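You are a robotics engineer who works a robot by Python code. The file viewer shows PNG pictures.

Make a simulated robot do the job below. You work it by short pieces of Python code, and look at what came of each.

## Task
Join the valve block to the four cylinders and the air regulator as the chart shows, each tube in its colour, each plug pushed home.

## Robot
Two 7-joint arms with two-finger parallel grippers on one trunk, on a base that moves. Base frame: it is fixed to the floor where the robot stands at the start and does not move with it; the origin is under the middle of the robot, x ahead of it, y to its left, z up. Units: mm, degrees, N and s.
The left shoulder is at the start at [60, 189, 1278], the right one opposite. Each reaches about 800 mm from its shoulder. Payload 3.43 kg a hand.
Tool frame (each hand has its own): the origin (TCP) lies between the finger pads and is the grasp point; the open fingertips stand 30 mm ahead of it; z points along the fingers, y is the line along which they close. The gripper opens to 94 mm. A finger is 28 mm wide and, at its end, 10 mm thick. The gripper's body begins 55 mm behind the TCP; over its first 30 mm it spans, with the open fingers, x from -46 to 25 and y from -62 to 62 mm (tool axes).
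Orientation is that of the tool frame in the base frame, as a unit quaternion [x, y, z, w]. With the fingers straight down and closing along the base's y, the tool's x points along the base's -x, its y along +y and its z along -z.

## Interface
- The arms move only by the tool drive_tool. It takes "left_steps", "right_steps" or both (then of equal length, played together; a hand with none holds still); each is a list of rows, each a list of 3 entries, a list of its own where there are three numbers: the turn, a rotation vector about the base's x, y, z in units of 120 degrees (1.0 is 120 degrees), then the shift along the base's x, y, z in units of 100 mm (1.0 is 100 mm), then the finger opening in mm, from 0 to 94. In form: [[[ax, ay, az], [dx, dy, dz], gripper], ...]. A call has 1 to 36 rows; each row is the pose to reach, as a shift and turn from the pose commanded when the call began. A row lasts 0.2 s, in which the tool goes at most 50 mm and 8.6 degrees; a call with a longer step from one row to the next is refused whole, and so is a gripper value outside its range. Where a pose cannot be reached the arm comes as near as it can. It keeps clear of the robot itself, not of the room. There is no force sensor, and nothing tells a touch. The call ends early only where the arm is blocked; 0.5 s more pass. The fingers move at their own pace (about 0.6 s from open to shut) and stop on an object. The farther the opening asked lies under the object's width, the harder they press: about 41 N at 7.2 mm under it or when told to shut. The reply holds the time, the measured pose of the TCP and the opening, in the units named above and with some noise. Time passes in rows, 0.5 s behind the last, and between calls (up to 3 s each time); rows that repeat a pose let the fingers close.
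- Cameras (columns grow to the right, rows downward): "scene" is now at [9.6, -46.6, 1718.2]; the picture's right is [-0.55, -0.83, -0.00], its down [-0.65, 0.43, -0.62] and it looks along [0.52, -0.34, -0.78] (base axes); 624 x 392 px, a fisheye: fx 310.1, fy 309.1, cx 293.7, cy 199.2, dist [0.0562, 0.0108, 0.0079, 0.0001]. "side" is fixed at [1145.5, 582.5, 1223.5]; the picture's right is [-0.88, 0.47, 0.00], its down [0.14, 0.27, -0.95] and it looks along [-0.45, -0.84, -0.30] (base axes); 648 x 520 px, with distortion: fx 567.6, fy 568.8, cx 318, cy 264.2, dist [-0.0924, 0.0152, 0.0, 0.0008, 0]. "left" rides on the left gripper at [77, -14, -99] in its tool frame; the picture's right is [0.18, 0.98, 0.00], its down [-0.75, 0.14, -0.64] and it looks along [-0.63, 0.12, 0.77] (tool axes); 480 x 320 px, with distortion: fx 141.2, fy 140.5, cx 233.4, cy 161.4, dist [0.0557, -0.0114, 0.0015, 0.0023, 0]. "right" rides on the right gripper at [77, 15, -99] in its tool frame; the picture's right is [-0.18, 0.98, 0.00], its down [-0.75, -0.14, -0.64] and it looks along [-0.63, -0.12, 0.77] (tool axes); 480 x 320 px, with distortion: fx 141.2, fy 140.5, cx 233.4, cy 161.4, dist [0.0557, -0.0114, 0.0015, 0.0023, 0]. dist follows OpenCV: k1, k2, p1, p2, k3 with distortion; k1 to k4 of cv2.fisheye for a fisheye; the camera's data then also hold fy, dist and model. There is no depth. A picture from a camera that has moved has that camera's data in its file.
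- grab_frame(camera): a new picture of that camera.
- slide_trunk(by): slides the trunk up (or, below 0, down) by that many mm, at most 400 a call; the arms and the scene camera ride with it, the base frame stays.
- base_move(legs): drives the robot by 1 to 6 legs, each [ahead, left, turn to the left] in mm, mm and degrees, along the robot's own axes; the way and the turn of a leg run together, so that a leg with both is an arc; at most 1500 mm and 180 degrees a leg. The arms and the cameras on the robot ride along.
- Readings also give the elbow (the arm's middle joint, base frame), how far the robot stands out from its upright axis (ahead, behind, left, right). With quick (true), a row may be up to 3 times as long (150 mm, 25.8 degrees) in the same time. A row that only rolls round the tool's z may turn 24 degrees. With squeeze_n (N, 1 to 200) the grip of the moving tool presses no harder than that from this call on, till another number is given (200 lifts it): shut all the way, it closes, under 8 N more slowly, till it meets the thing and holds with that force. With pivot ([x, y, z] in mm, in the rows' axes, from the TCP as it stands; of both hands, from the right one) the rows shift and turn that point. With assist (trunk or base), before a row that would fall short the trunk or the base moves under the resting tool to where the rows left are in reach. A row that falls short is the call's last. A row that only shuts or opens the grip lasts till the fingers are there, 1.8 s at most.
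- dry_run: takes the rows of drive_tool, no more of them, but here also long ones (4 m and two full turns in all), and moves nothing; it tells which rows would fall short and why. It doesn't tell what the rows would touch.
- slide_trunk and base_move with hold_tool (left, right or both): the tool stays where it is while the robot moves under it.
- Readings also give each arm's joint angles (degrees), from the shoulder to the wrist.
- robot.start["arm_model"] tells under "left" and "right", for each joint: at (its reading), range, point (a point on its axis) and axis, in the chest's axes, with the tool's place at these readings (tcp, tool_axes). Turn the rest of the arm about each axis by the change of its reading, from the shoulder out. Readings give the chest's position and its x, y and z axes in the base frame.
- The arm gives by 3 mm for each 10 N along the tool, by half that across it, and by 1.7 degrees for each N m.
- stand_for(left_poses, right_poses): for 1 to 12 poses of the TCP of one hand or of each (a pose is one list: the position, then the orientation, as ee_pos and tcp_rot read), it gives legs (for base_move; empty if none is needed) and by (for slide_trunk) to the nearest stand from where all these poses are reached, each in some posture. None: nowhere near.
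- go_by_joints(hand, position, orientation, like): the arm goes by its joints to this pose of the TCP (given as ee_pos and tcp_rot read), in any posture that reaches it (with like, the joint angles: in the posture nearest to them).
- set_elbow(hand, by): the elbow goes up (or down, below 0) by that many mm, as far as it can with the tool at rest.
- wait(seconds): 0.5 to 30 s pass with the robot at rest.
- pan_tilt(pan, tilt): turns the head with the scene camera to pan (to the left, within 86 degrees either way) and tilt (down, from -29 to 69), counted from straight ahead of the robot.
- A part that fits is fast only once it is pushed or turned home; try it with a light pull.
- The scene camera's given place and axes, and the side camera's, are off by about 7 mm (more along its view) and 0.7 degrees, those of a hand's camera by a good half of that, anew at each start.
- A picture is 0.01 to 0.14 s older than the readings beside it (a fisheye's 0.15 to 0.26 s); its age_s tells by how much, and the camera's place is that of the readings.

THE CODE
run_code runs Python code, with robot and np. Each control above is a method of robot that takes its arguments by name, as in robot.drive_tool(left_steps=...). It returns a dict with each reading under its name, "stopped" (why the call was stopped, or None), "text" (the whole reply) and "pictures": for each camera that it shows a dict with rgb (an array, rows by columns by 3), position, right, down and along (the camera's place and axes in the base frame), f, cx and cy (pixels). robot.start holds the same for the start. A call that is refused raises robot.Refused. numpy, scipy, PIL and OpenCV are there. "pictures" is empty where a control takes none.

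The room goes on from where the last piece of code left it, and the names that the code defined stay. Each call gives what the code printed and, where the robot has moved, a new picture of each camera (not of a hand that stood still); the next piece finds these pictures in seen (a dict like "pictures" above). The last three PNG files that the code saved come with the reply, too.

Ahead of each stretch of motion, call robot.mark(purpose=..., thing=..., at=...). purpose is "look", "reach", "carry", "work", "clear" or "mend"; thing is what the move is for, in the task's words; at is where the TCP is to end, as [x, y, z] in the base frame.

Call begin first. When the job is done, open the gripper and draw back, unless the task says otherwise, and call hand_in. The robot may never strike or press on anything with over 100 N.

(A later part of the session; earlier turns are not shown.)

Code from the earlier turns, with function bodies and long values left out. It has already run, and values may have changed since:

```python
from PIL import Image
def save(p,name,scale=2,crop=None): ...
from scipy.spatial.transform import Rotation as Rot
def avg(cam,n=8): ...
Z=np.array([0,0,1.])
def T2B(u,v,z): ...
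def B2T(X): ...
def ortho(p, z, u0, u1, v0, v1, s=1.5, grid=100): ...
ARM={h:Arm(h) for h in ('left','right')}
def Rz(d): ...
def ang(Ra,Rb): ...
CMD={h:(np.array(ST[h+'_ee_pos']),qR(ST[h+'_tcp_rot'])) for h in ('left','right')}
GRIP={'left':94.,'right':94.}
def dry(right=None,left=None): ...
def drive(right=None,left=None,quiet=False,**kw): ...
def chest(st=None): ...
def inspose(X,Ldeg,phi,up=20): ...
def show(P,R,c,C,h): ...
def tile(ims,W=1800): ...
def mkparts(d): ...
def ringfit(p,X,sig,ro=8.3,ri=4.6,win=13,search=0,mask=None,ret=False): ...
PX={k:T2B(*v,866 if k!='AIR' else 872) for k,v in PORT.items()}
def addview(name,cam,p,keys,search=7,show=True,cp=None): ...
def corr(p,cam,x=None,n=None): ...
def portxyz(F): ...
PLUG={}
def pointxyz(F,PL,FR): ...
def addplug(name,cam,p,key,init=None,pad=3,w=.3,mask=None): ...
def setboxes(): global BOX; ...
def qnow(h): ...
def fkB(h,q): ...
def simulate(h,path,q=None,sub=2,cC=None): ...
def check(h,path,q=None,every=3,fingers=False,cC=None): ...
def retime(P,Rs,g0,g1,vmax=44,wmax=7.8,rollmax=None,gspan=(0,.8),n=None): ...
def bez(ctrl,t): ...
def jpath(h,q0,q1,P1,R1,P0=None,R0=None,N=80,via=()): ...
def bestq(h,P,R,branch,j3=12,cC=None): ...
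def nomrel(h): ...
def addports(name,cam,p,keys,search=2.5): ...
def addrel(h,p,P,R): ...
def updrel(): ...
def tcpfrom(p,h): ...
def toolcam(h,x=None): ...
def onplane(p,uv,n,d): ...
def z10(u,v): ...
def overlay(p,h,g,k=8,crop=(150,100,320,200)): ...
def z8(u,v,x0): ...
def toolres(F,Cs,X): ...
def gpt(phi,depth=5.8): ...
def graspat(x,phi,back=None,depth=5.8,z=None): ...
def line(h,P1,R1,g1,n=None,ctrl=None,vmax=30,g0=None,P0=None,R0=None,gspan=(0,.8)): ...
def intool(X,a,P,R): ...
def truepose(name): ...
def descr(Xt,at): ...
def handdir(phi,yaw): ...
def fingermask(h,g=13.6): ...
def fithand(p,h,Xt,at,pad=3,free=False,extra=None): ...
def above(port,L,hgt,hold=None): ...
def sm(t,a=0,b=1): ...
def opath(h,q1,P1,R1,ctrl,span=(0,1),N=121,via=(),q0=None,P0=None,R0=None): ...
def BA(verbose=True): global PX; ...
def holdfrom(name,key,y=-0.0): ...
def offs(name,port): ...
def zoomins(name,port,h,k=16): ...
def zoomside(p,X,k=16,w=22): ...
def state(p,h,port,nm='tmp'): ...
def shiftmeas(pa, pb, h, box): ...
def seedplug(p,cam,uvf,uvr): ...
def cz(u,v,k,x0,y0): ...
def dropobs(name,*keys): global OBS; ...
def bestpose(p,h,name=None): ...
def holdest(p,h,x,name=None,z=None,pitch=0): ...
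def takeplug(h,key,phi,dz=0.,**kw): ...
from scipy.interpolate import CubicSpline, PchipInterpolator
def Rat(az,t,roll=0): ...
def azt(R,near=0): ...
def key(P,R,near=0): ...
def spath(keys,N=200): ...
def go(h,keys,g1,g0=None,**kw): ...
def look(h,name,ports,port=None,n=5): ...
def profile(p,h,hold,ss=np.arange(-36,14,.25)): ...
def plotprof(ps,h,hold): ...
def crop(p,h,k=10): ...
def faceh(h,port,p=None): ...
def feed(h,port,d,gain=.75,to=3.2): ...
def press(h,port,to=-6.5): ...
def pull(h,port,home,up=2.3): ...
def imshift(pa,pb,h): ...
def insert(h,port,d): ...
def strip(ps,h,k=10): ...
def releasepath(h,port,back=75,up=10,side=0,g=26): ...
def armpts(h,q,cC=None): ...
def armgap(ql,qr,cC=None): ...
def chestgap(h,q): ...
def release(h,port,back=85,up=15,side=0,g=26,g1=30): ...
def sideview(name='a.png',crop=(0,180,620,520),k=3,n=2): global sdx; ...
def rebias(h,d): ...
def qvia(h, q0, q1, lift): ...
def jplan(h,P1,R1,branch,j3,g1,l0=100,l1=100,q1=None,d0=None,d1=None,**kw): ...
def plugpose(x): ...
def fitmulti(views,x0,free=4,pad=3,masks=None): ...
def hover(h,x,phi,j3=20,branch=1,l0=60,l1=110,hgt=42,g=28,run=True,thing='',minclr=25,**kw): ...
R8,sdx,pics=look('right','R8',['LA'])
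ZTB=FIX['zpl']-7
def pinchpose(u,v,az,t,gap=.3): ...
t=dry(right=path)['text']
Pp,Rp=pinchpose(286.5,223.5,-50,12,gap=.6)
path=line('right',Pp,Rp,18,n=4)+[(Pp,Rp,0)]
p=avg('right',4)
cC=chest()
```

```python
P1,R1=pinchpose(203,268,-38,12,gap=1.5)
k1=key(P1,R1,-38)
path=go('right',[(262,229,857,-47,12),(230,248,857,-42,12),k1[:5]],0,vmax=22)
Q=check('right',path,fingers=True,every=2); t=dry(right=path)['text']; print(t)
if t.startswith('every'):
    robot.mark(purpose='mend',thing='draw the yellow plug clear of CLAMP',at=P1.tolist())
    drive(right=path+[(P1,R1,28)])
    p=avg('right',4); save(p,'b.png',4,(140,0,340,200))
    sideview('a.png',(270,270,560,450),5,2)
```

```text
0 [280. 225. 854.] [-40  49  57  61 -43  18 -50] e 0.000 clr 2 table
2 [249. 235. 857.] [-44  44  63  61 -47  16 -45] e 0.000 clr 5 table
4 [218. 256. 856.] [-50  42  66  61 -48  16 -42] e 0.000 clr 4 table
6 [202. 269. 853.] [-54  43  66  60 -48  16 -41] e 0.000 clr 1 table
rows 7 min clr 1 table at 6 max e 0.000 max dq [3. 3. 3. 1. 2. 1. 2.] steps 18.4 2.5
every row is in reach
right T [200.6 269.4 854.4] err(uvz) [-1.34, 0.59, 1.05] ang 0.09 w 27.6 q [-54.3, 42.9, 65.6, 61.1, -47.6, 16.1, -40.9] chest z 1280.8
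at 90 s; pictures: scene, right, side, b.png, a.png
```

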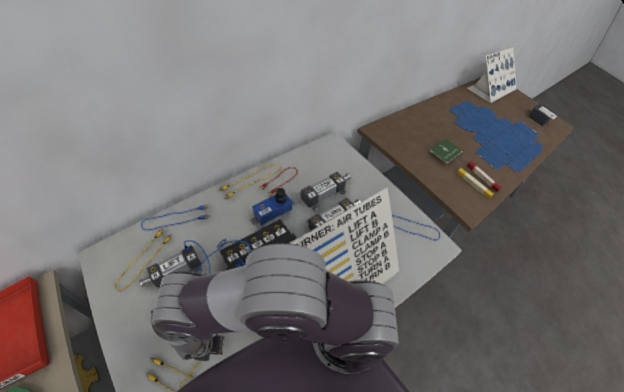

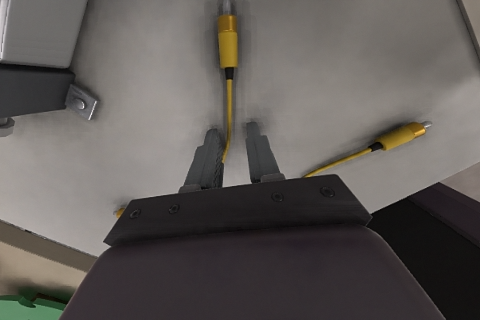

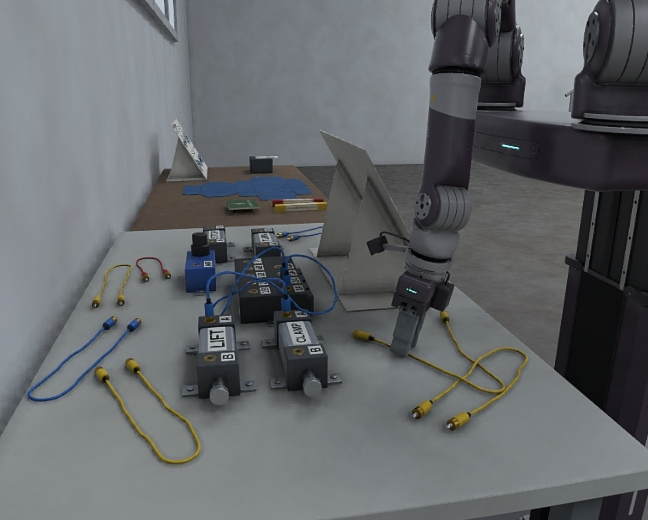

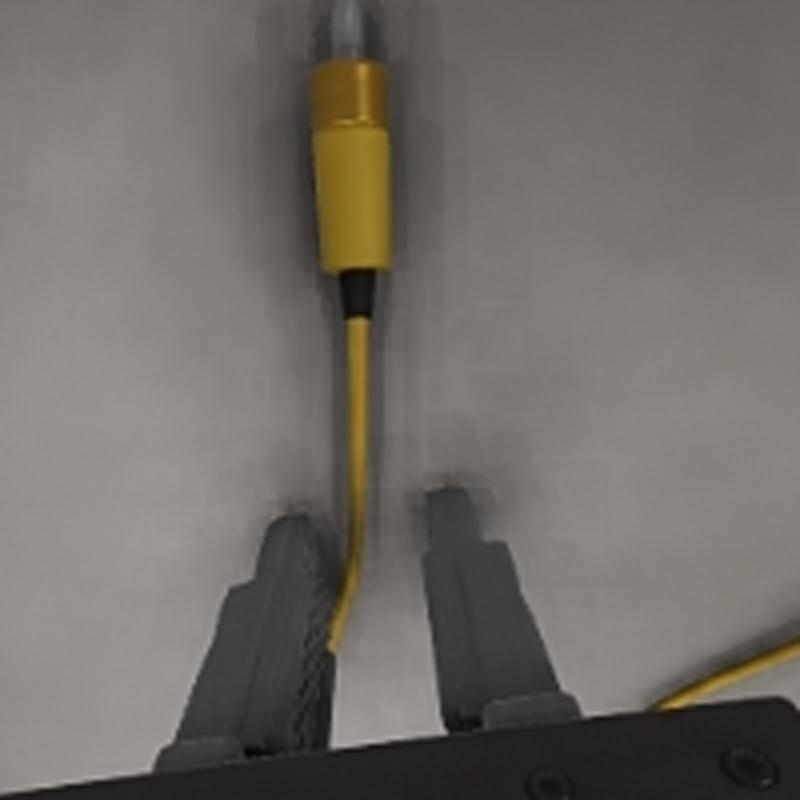

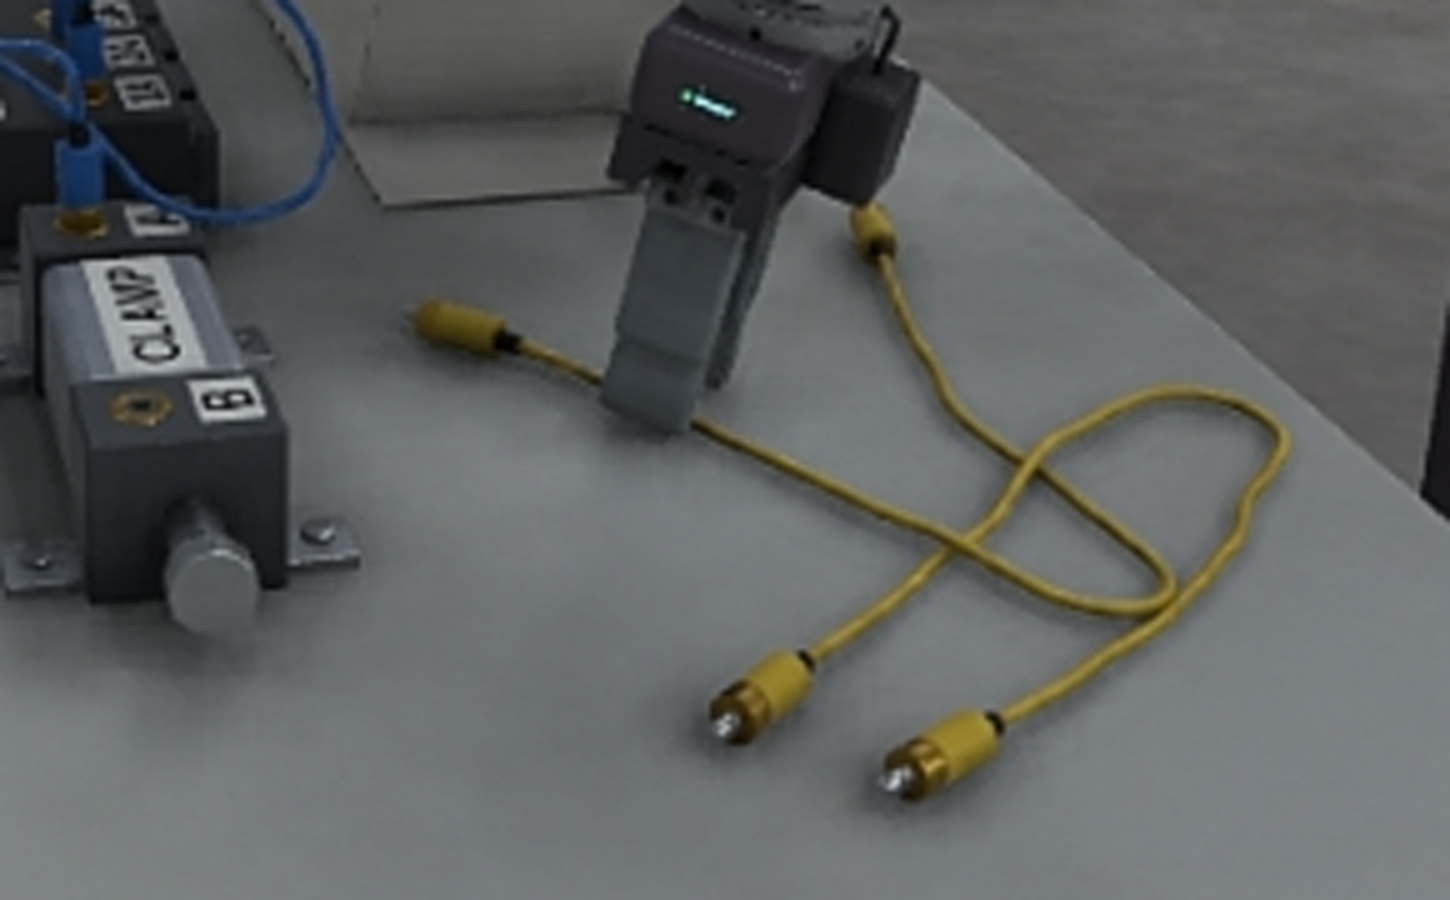

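```python
x0=seedplug(p,'right',cz(349,62,4,140,0),cz(356,270,4,140,0)); print(x0)
x,pics=fitmulti([('a','right',p),('b','side',sdx)],list(x0[:3])+[0,0],3)
Image.fromarray(tile(pics)).save('c.png')
phi=42
Pg,Rg=graspat(x,phi); print(key(Pg,Rg,-38), key(*CMD['right'],-38)); print(show(Pg,Rg,*chest(),'right'))
```

```text
[269.3 202.5 -47.3]
fit [268.4, 203.9, -47.0, 0.0, 0.0] rms 0.65
[245.2 228.8 851.1 -47.   48.    0. ] [201.9 268.8 853.4 -38.   12.    0. ]
[-62, 83, 10, 86, -70, 48, -1] clr 44 table | [-62, 69, 40, 64, 114, -50, 172] clr 44 table
at 90 s; pictures: c.png
```

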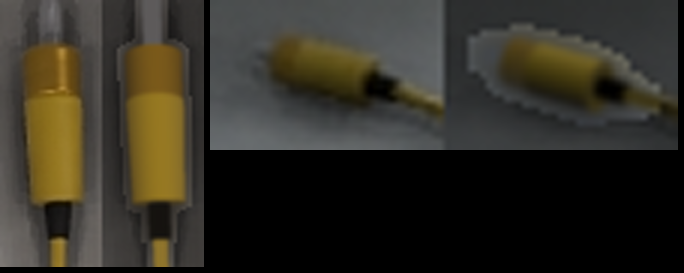

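```python
kg=key(Pg,Rg,-38)
path=go('right',[(208,264,872,-40,20),(228,247,884,-45,40),(kg[0]-4,kg[1]+4,kg[2]+28,kg[3],kg[4])],28)
full=path+line('right',Pg,Rg,28,n=3,P0=path[-1][0],R0=Rg)
Q=check('right',full,fingers=True,every=2); t=dry(right=full)['text']; print(t, min(chestgap('right',q) for q in Q))
if t.startswith('every'):
    robot.mark(purpose='reach',thing='plug of a yellow tube (for CLAMP B)',at=Pg.tolist())
    drive(right=path)
    p=avg('right',4); sideview('a.png',(270,270,560,450),4,2)
    x,pics=fitmulti([('a','right',p),('b','side',sdx)],x,3)
    Image.fromarray(tile(pics)).save('c.png')
```

```text
0 [204. 268. 860.] [-55  41  68  60 -50  19 -38] e 0.000 clr 8 table
2 [214. 259. 878.] [-60  40  71  55 -55  32 -27] e 0.000 clr 25 table
4 [228. 247. 884.] [-63  46  69  49 -57  47 -21] e 0.000 clr 32 table
6 [241. 233. 879.] [-63  53  66  44 -59  55 -18] e 0.000 clr 29 table
8 [244. 230. 858.] [-62  59  65  41 -59  54 -18] e 0.000 clr 8 table
9 [245. 229. 851.] [-62  61  64  40 -60  54 -18] e 0.000 clr 1 table
rows 10 min clr 1 table at 9 max e 0.000 max dq [2. 5. 3. 3. 3. 8. 5.] steps 14.3 7.0
every row is in reach 1.5894326977776814
right T [240.8 232.9 878.2] err(uvz) [-0.35, 0.07, -0.92] ang 0.27 w 27.6 q [-62.9, 53.4, 65.8, 44.9, -58.4, 54.7, -18.4] chest z 1281.1
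fit [267.5, 199.9, -49.3, 0.0, 0.0] rms 0.61
at 92 s; pictures: scene, right, side, a.png, c.png
```

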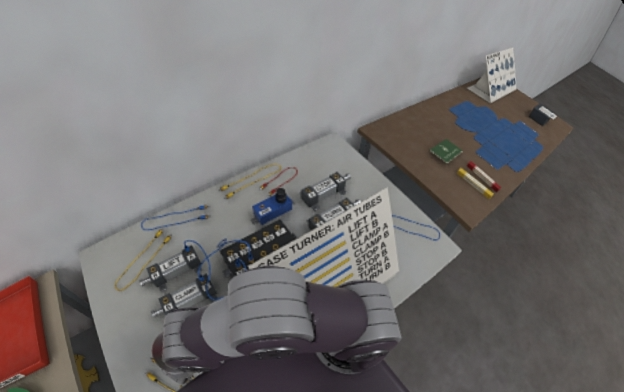

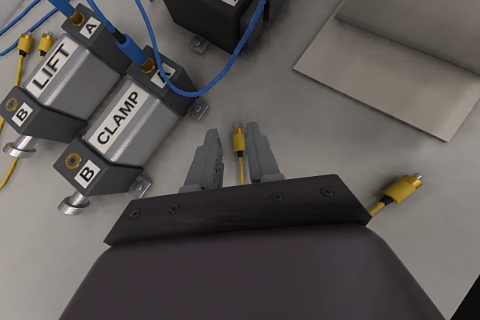

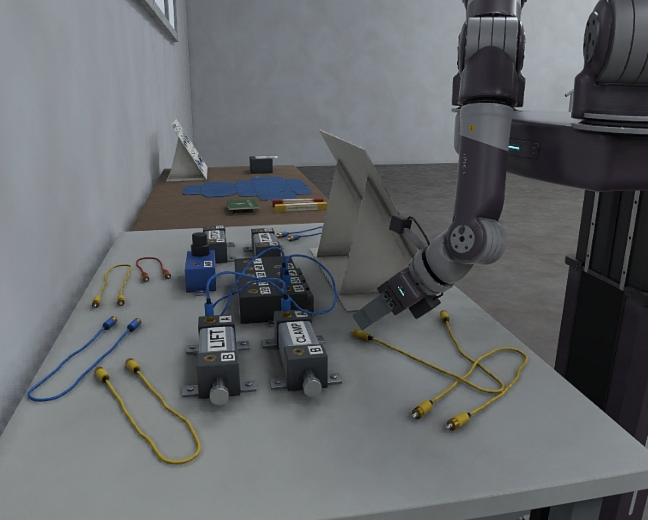

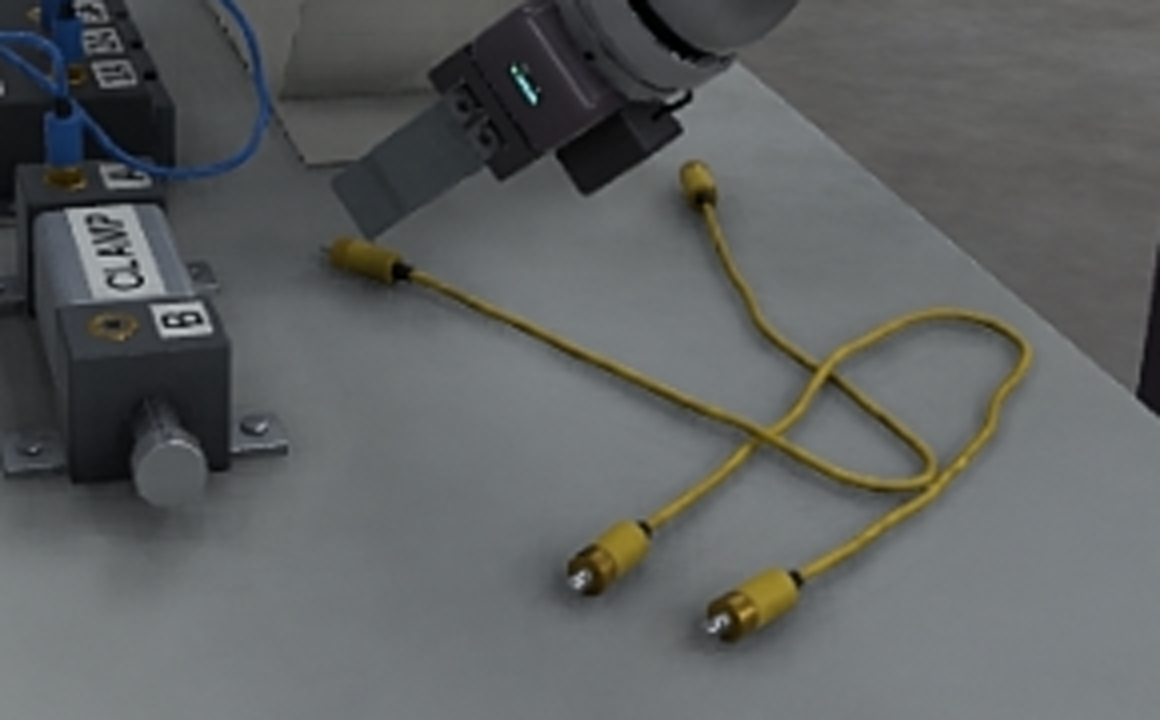

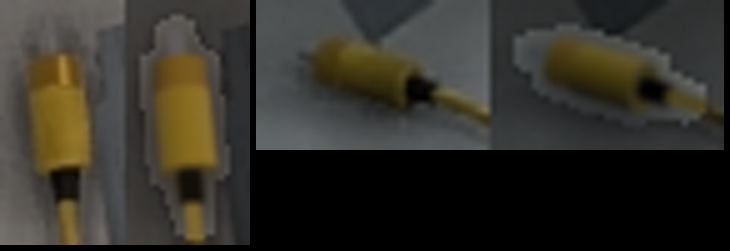

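```python
print('now',chestgap('right',qnow('right')))
for ph in (42,44):
    Pg,Rg=graspat(x,ph); pa=line('right',Pg,Rg,28,n=4,ctrl=[Pg+18*Z]); Q,E=simulate('right',pa); print(ph,Q[-1].round(1),[round(chestgap('right',q),1) for q in Q],E.max(),dry(right=pa)['text'])
for j3 in (10,25,40,55):
    q=bestq('right',Pg,Rg,1,j3); print(q.round(0),chestgap('right',q))
print(ARM['right'].rng.T)
```

```text
now 9.619452003208195
42 [-61.3  61.4  62.8  40.1 -58.   54.8 -17.9] [np.float64(9.9), np.float64(8.7), np.float64(6.0), np.float64(4.6)] 6.028900910112299e-05 every row is in reach
44 [-60.5  59.6  63.8  41.1 -58.1  52.6 -18.3] [np.float64(10.9), np.float64(11.3), np.float64(10.5), np.float64(9.5)] 3.7039235679634116e-05 every row is in reach
[-60.  83.   8.  88. -69.  46.  -1.] 44.25829262330373
[-60.  75.  24.  77. -67.  47.  -4.] 38.67665615650948
[-60.  68.  40.  65. -64.  49.  -9.] 30.009863613276295
[-60.  63.  52.  54. -61.  50. -13.] 20.892344291780773
[[-129.  -18.  -26.    2. -164. -115. -172.]
 [ 129.  155.   95.  147.  164.   55.  172.]]
at 92 s; pictures: scene, side
```

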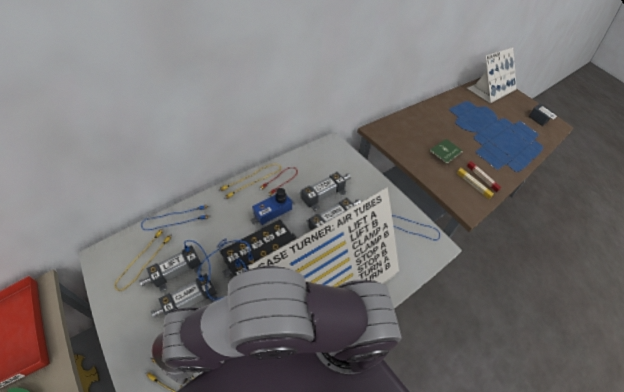

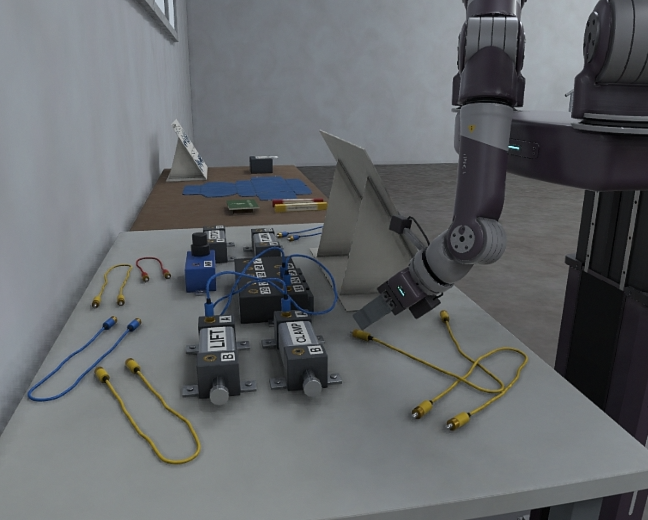

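```python
phi=43.5; h='right'
PLUG['tmp']=x; p=takeplug(h,'tmp',phi); del PLUG['tmp']
HOLD,pic=holdest(p,h,x); print(HOLD)
save(p,'b.png',6,(180,80,290,190)); Image.fromarray(pic).save('c.png')
```

```text
right T [244.4 225.4 852. ] err(uvz) [-1.05, -0.14, 0.55] ang 0.15 w 12.7 q [-61.0, 59.6, 63.5, 41.4, -57.9, 53.2, -18.0] chest z 1281.1
from table: face [5.38, -0.46, 42.76] phi 43.5 yaw 0.1 depth 5.1 foot s -22.4 front corner s -3.5
in hand face [5.33, -0.32, 42.7] phi 43.5 yaw 0.0 depth 5.1 foot s -22.3 front corner s -3.4 x [-0.08, -0.32] e 4.4
(array([ 5.3, -0.5, 42.7]), array([0.7, 0. , 0.7]))
at 94 s; pictures: scene, right, side, b.png, c.png
```

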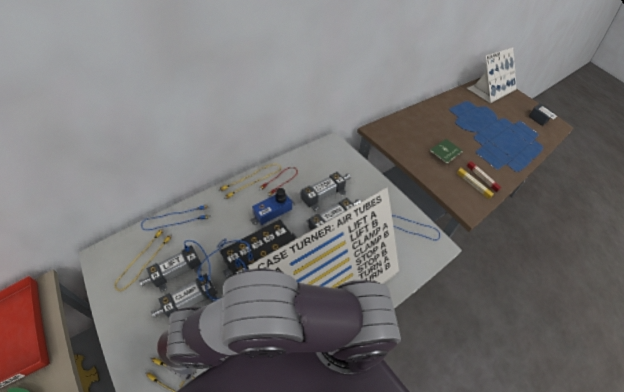

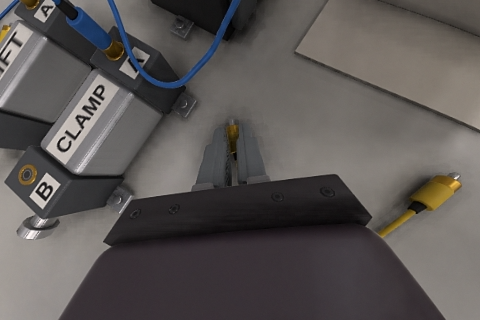

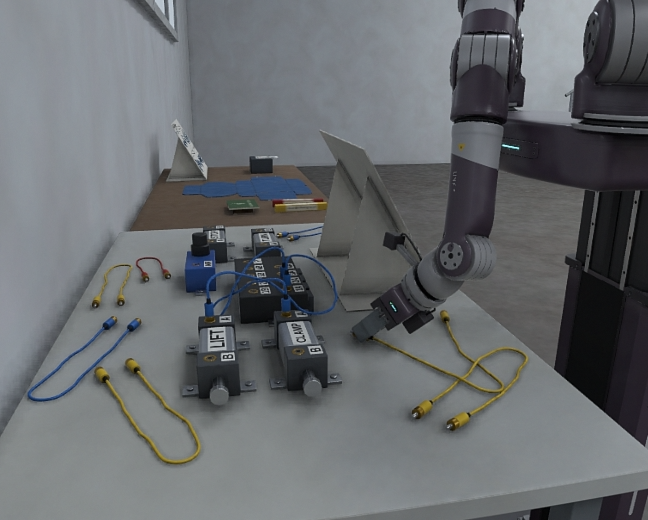

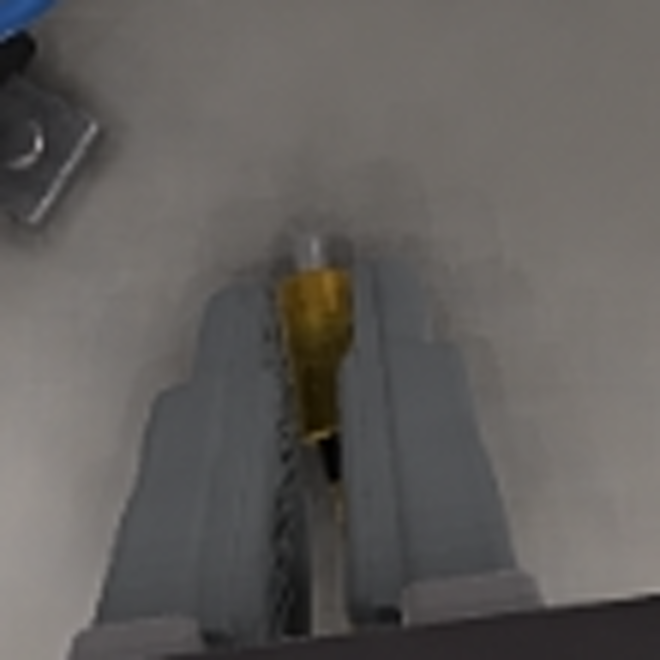

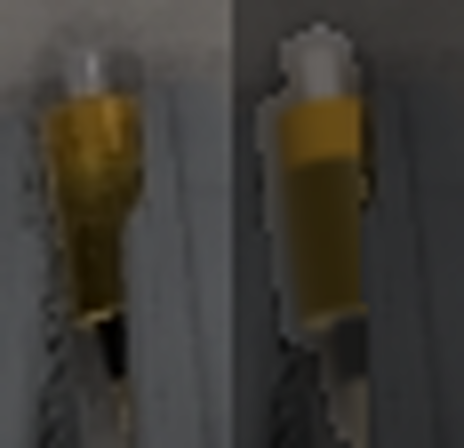

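```python
port='CB'; P2,R2=above(port,-145,20)
path=jplan(h,P2,R2,-1,40,0,d0=(10,40,110),d1=(-25,0,70))
Q=check(h,path,fingers=True,every=2); print(dry(**{h:path})['text'],min(chestgap(h,q) for q in Q))
for i in range(0,len(path),2):
    P,R,g=path[i]; print(i,B2T(P+R@HOLD[0]).round(0),key(P,R,-100)[3:].round(0))
```

```text
goal [-38.  52.  40.  82.   3. -38.  -0.]
0 [244. 231. 862.] [-61  56  65  43 -57  52 -18] e 0.000 clr 11 table
2 [230. 245. 879.] [-59  46  67  49 -49  43 -18] e 0.000 clr 26 table
4 [216. 261. 883.] [-56  40  69  53 -40  34 -18] e 0.000 clr 30 table
6 [210. 279. 887.] [-54  36  70  56 -30  24 -18] e 0.000 clr 34 table
8 [213. 299. 893.] [-51  34  69  60 -19  15 -20] e 0.000 clr 42 table
10 [228. 318. 901.] [-49  33  66  65   5   4 -34] e 0.000 clr 48 table
12 [254. 331. 912.] [-46  23  90  42  31   6 -51] e 0.000 clr 58 table
14 [289. 335. 923.] [ -43   22   95   36  129    4 -140] e 0.000 clr 47 Ccyl
16 [332. 329. 931.] [ -39   25   95   33  164   11 -167] e 0.035 clr 28 Ccyl
18 [361. 321. 925.] [ -35   31   95   26  164   14 -164] e 0.076 clr 23 Ccyl
rows 19 min clr 11 table at 0 max e 0.076 max dq [ 3.  6. 13. 12. 78.  5. 74.] steps 23.0 7.4
every row is in reach 15.615356835620489
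0 [266. 206. 836.] [-50.  44.   1.]
2 [246. 223. 847.] [-58.  34.   3.]
4 [227. 242. 846.] [-68.  22.   5.]
6 [217. 267. 846.] [-79.  11.   6.]
8 [218. 294. 850.] [-91.   0.   6.]
10 [233. 319. 858.] [-102.  -10.    5.]
12 [261. 338. 870.] [-114.  -20.    4.]
14 [300. 347. 883.] [-126.  -29.    3.]
16 [349. 344. 894.] [-138.  -38.    1.]
18 [382. 335. 890.] [-145.  -44.    0.]
at 94 s; pictures: scene, side
```

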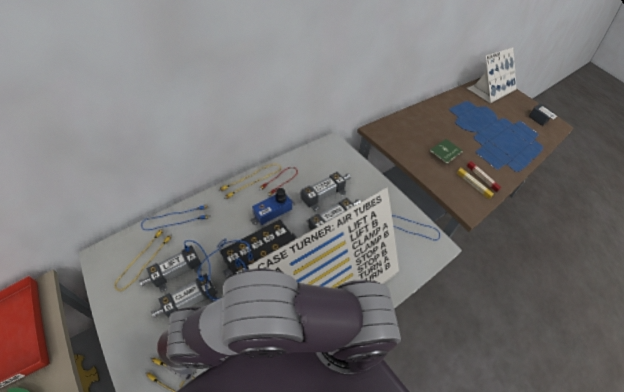

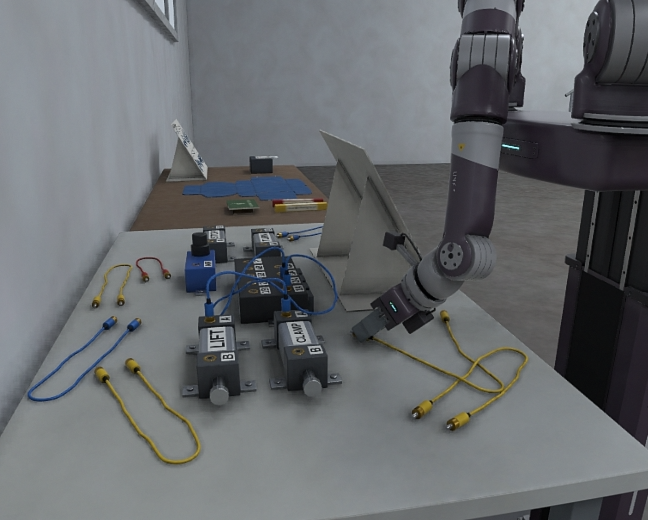

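```python
def planeaz(h,P,R,cC=None):
    c,C=cC or chest(); W=C.T@(P-205*R[:,2]-c); sy=190.3 if h=='left' else -187.4
    return np.degrees(np.arctan2(W[1]-sy,W[0]-58.3))
def abg(h,P,R,cC=None):
    c,C=cC or chest(); M=Rz(planeaz(h,P,R,cC)).T@C.T@R
    a,b,g=Rot.from_matrix(M).as_euler('YXZ',degrees=True); return np.array([a%360,b,g])
def fromabg(h,P,e,a0,cC=None):
    c,C=cC or chest(); M=Rot.from_euler('YXZ',e,degrees=True).as_matrix(); a=a0
    for _ in range(30): R=C@Rz(a)@M; a=.5*a+.5*planeaz(h,P,R,cC)
    return R,a
def xplan(h,P1,R1,ctrl,g1,q1,win=10,span=(0,1),P0=None,R0=None,q0=None,N=161,cC=None,**kw):
    # tool path: Bezier in space; the wrist goes straight through in the arm's plane when the branch changes
    if P0 is None: P0,R0=CMD[h]
    q0=qnow(h) if q0 is None else q0; sg=1 if h=='left' else -1
    e0,e1=abg(h,P0,R0,cC),abg(h,P1,R1,cC)
    for e,q in ((e0,q0),(e1,q1)):
        a5=-sg*q[4]; tw=-sg*(q[4]+q[6]); e[2]+=360*np.round((tw-e[2])/360)
    th0,th1=q0[1:4].sum(),q1[1:4].sum(); d0,d1=e0[0]-th0,e1[0]-th1; K=[np.r_[d0,e0[1]]]
    if q0[5]*q1[5]<0:
        s=np.sign(q0[5]); K+=[np.array([s*win,0]),np.array([-s*win,0])]
    K=np.array(K+[np.r_[d1,e1[1]]]); s=np.r_[0,np.cumsum(np.linalg.norm(np.diff(K,axis=0),axis=1)+1e-3)]; F=PchipInterpolator(s/s[-1],K)
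    P=[];Rs=[];a=planeaz(h,P0,R0,cC)
    for t in np.linspace(0,1,N):
        u=float(np.clip((t-span[0])/(span[1]-span[0]),0,1)); u=.5*u+.5*u*u*(3-2*u) if span!=(0,1) else u
        d,b=F(u); p=bez([P0]+[T2B(*k) for k in ctrl]+[P1],t); R,a=fromabg(h,p,[th0+(th1-th0)*u+d,b,e0[2]+(e1[2]-e0[2])*u],a,cC); P.append(p); Rs.append(R)
    print('abg',e0.round(0),e1.round(0),'rel',K.round(0).tolist(),'end err %.2f'%ang(Rs[-1],R1)); Rs[-1]=R1
    return retime(P,Rs,kw.pop('g0',GRIP[h]),g1,**kw)
def trace(h,path,every=2):
    for i in list(range(0,len(path)-1,every))+[len(path)-1]:
        P,R,g=path[i]; print(i,B2T(P+R@HOLD[0]).round(0),key(P,R,-100)[3:].round(0),end=' | ')
    print()
q1=bestq(h,P2,R2,-1,55)
path=xplan(h,P2,R2,[(248,232,915),(285,290,945),(345,315,950)],0,q1)
Q=check(h,path,fingers=True,every=2); print(dry(**{h:path})['text'],min(chestgap(h,q) for q in Q)); trace(h,path)
```

```text
abg [200.  43. -62.] [136.   2.   2.] rel [[35.0, 43.0], [10.0, 0.0], [-10.0, 0.0], [-33.0, 2.0]] end err 0.00
0 [246. 226. 855.] [-60  59  63  42 -56  52 -19] e 0.000 clr 3 table
2 [247. 229. 870.] [-55  53  63  46 -46  48 -22] e 0.000 clr 17 table
4 [252. 236. 886.] [-51  48  61  49 -35  44 -26] e 0.000 clr 33 table
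6 [259. 245. 901.] [-46  44  61  51 -24  40 -29] e 0.000 clr 48 table
8 [269. 257. 915.] [-42  40  60  53 -12  36 -31] e 0.000 clr 62 table
10 [286. 273. 928.] [-39  36  62  54  -2  30 -31] e 0.000 clr 54 Ccyl
12 [309. 292. 937.] [-38  33  64  55   0  21 -23] e 0.000 clr 44 Ccyl
14 [329. 305. 939.] [-38  30  69  55   1   7 -16] e 0.000 clr 38 Ccyl
16 [347. 315. 935.] [-38  29  77  49   4  -6 -11] e 0.000 clr 32 Ccyl
18 [359. 321. 927.] [-38  33  81  45   5 -20  -4] e 0.000 clr 25 Ccyl
19 [361. 321. 925.] [-38  34  82  44   5 -23  -3] e 0.000 clr 23 Ccyl
rows 20 min clr 3 table at 0 max e 0.000 max dq [2. 3. 5. 5. 6. 8. 5.] steps 16.3 7.2
every row is in reach 14.889618934760392
0 [267. 200. 828.] [-51.  45.   0.] | 2 [262. 203. 839.] [-62.  37.   1.] | 4 [260. 212. 851.] [-73.  29.   1.] | 6 [261. 225. 862.] [-85.  20.   0.] | 8 [268. 243. 874.] [-97.  12.  -0.] | 10 [284. 266. 885.] [-108.    3.   -0.] | 12 [312. 291. 894.] [-119.   -7.    3.] | 14 [338. 310. 897.] [-128.  -19.    5.] | 16 [362. 325. 896.] [-137.  -31.    4.] | 18 [379. 334. 891.] [-144.  -42.    1.] | 19 [382. 335. 890.] [-145.  -44.    0.] |
at 94 s; pictures: scene, side
```

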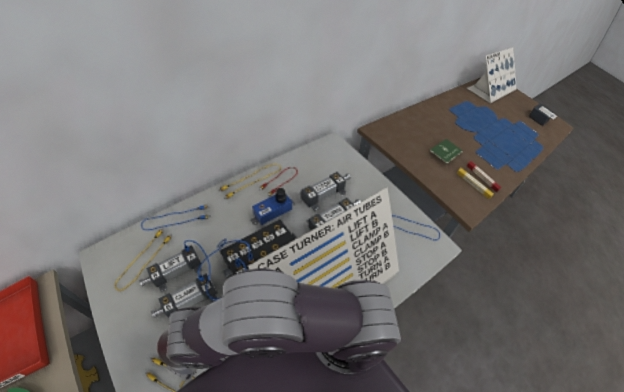

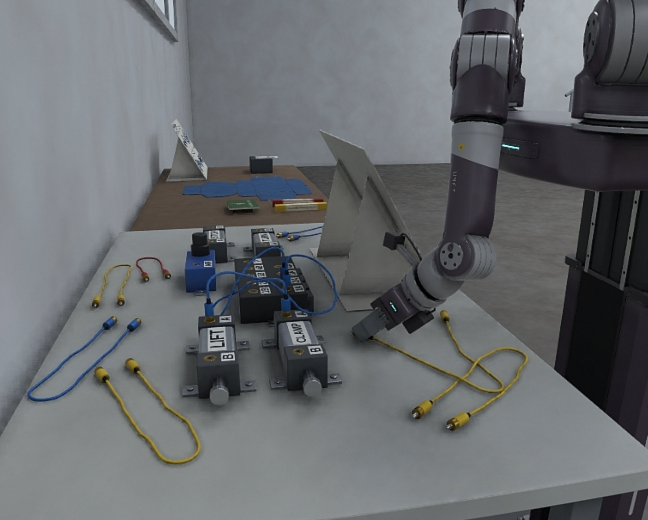

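```python
path=xplan(h,P2,R2,[(248,232,920),(285,290,950),(345,315,955)],0,q1,span=(.04,.97))
Q=check(h,path,fingers=True,every=5); t=dry(**{h:path})['text']; print(t); trace(h,path,3)
if t.startswith('every'):
    robot.mark(purpose='carry',thing='yellow plug to CLAMP B',at=P2.tolist()); drive(**{h:path})
    p=avg(h,5); save(p,'b.png',3); sideview('a.png',(230,230,560,450),4,2)
```

```text
abg [200.  43. -62.] [136.   2.   2.] rel [[35.0, 43.0], [10.0, 0.0], [-10.0, 0.0], [-33.0, 2.0]] end err 0.00
0 [246. 227. 864.] [-60  57  64  43 -57  53 -19] e 0.000 clr 13 table
5 [261. 247. 908.] [-49  44  60  50 -29  45 -29] e 0.000 clr 54 table
10 [288. 275. 933.] [-39  36  61  54  -2  32 -31] e 0.000 clr 56 Ccyl
15 [330. 306. 943.] [-38  26  77  52   4   0 -15] e 0.000 clr 41 Ccyl
19 [361. 321. 925.] [-38  32  87  38   6 -21  -3] e 0.000 clr 23 Ccyl
rows 20 min clr 13 table at 0 max e 0.000 max dq [3. 3. 7. 7. 6. 8. 5.] steps 12.4 7.4
every row is in reach
0 [269. 201. 838.] [-50.  46.   0.] | 3 [266. 213. 861.] [-66.  34.   1.] | 6 [268. 232. 875.] [-84.  21.   0.] | 9 [279. 258. 887.] [-102.    7.   -0.] | 12 [308. 288. 898.] [-118.   -7.    3.] | 15 [342. 314. 902.] [-132.  -25.    5.] | 18 [377. 333. 896.] [-144.  -42.    1.] | 19 [382. 335. 890.] [-145.  -44.    0.] | 
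right T [360.4 320.7 923.8] err(uvz) [-0.34, -0.48, -0.78] ang 0.16 w 12.7 q [-38.4, 51.3, 41.3, 81.3, 4.1, -37.6, -0.5] chest z 1281.7
at 99 s; pictures: scene, right, side, b.png, a.png
```

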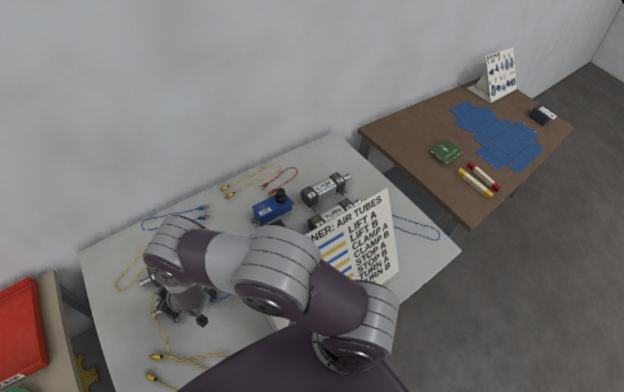

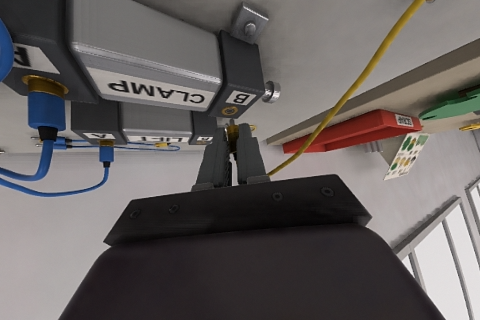

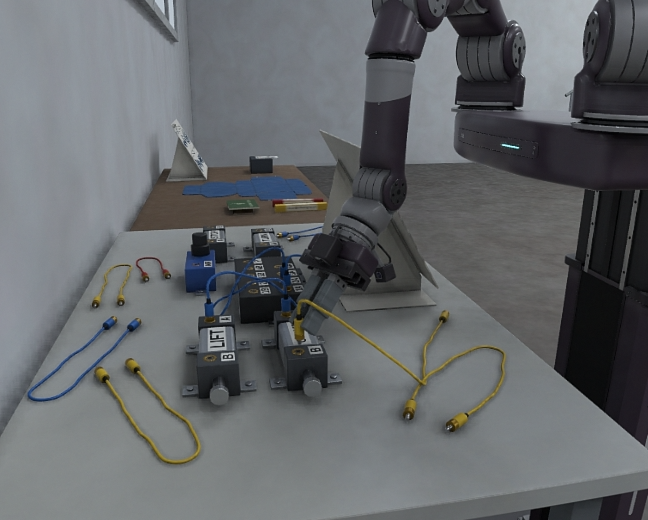

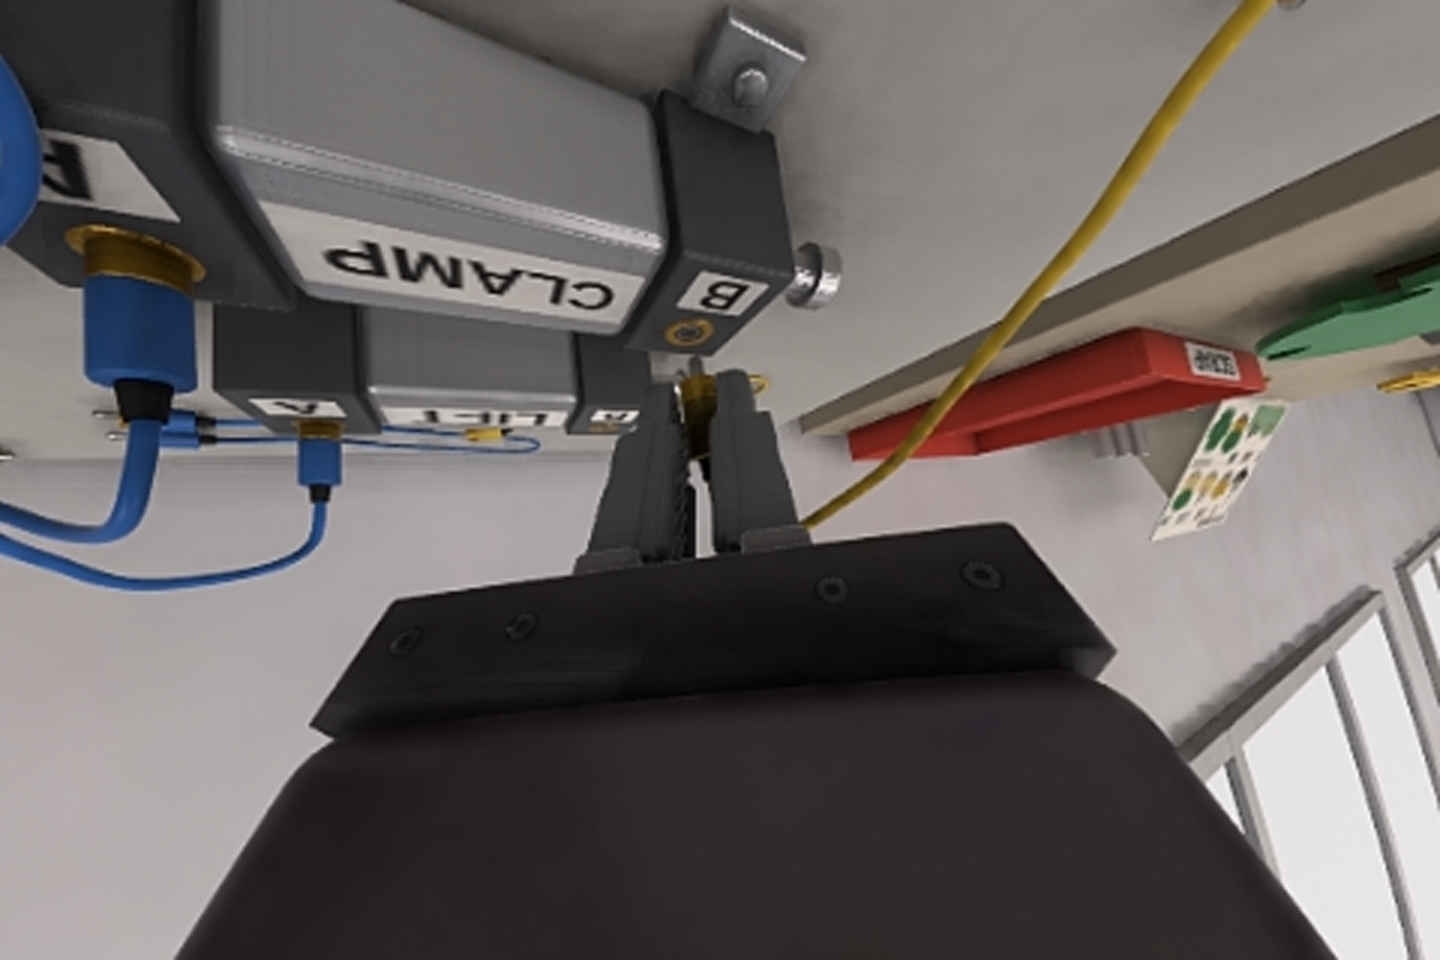

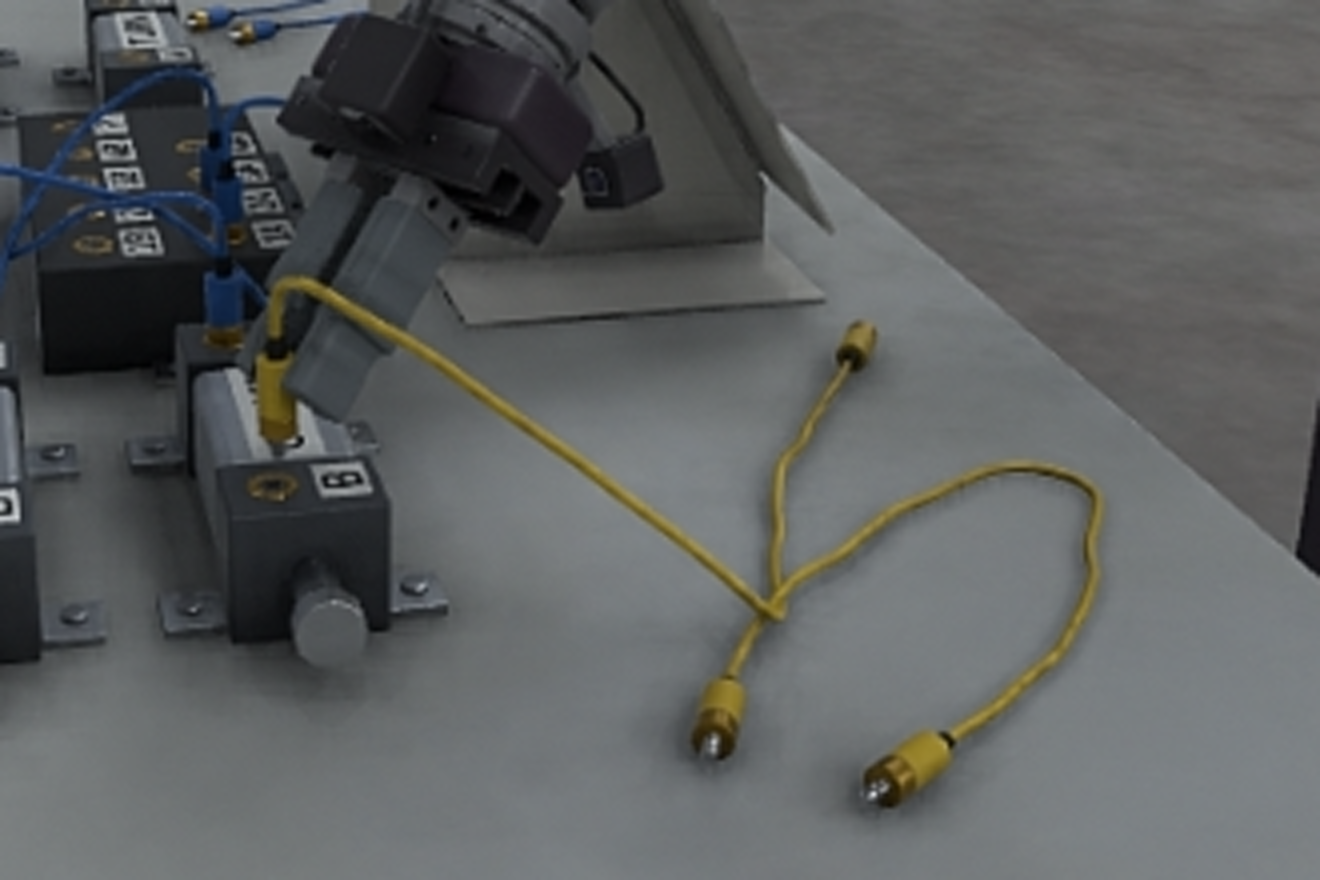

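```python
p,sdx,pics=look(h,'R9',['CB']); BA(False); d=offs('R9',port)
Xf,_,pic=fithand(p,h,HOLD[0]*[1,0,1],HOLD[1])
Image.fromarray(tile([zoomins('R9',port,h),pic]+list(pics))).save('c.png')
```

```text
R9 CB [380.8 333. ] amp 54 rel 0.13; 
R9 pin-port (u,v) [-0.66, 0.24] face height 19.24 tilt [-0.11, -0.04] VN [0.75, 0.3, 0.13, -0.02, 0.05, 0.02]
in hand face [5.5, -0.3, 42.89] phi 43.5 yaw 0.0 depth 5.1 foot s -22.6 front corner s -3.7 x [0.26, -0.3] e 6.6
at 99 s; pictures: c.png
```

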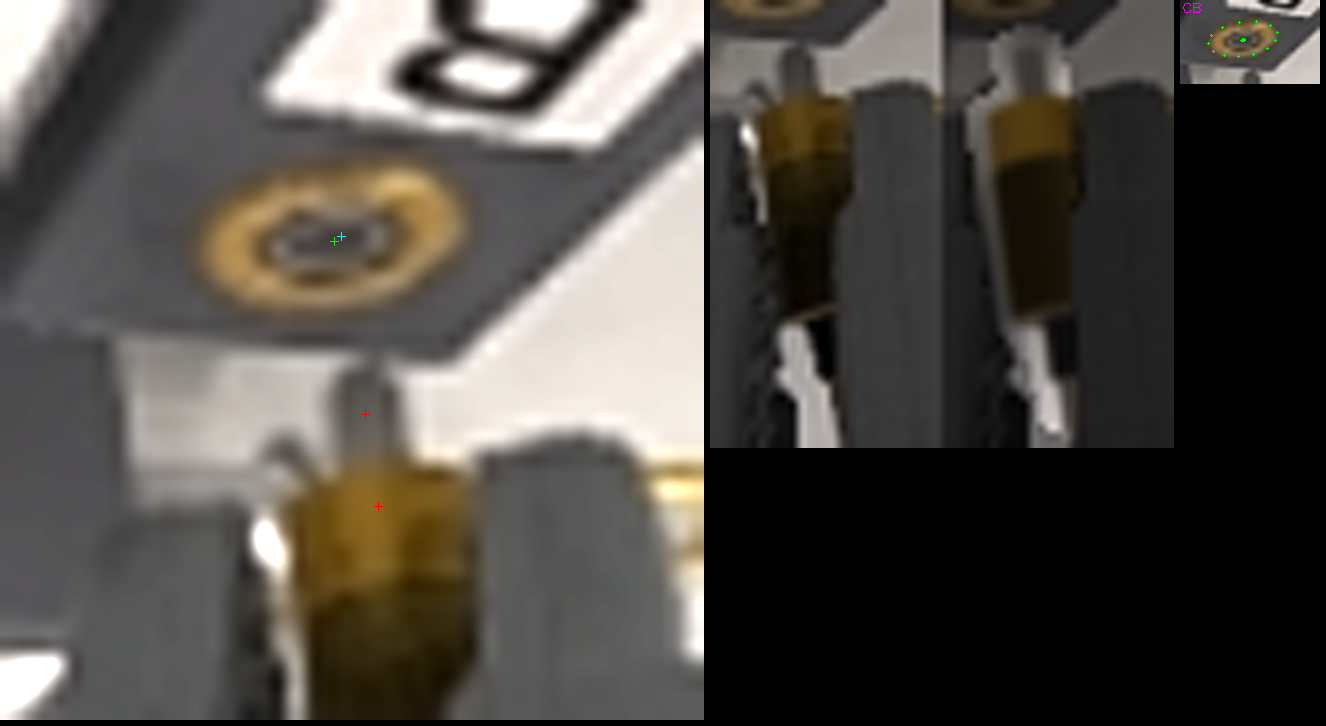

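```python
ok,ps=insert(h,port,d); Image.fromarray(strip(ps,h)).save('c.png'); print(ok)
sideview('a.png',(260,280,380,380),8,2)
```

```text
right T [361.7 320.5 911.3] err(uvz) [0.44, -0.39, 3.84] ang 0.51 w 12.7 q [-38.4, 54.4, 41.2, 78.9, 4.3, -38.5, -0.6] chest z 1281.6
   face h 6.80 (cmd 3.20) lag 3.60 lateral [1.17, 0.77]
DID NOT ENTER
False
at 100 s; pictures: scene, right, side, c.png, a.png
```

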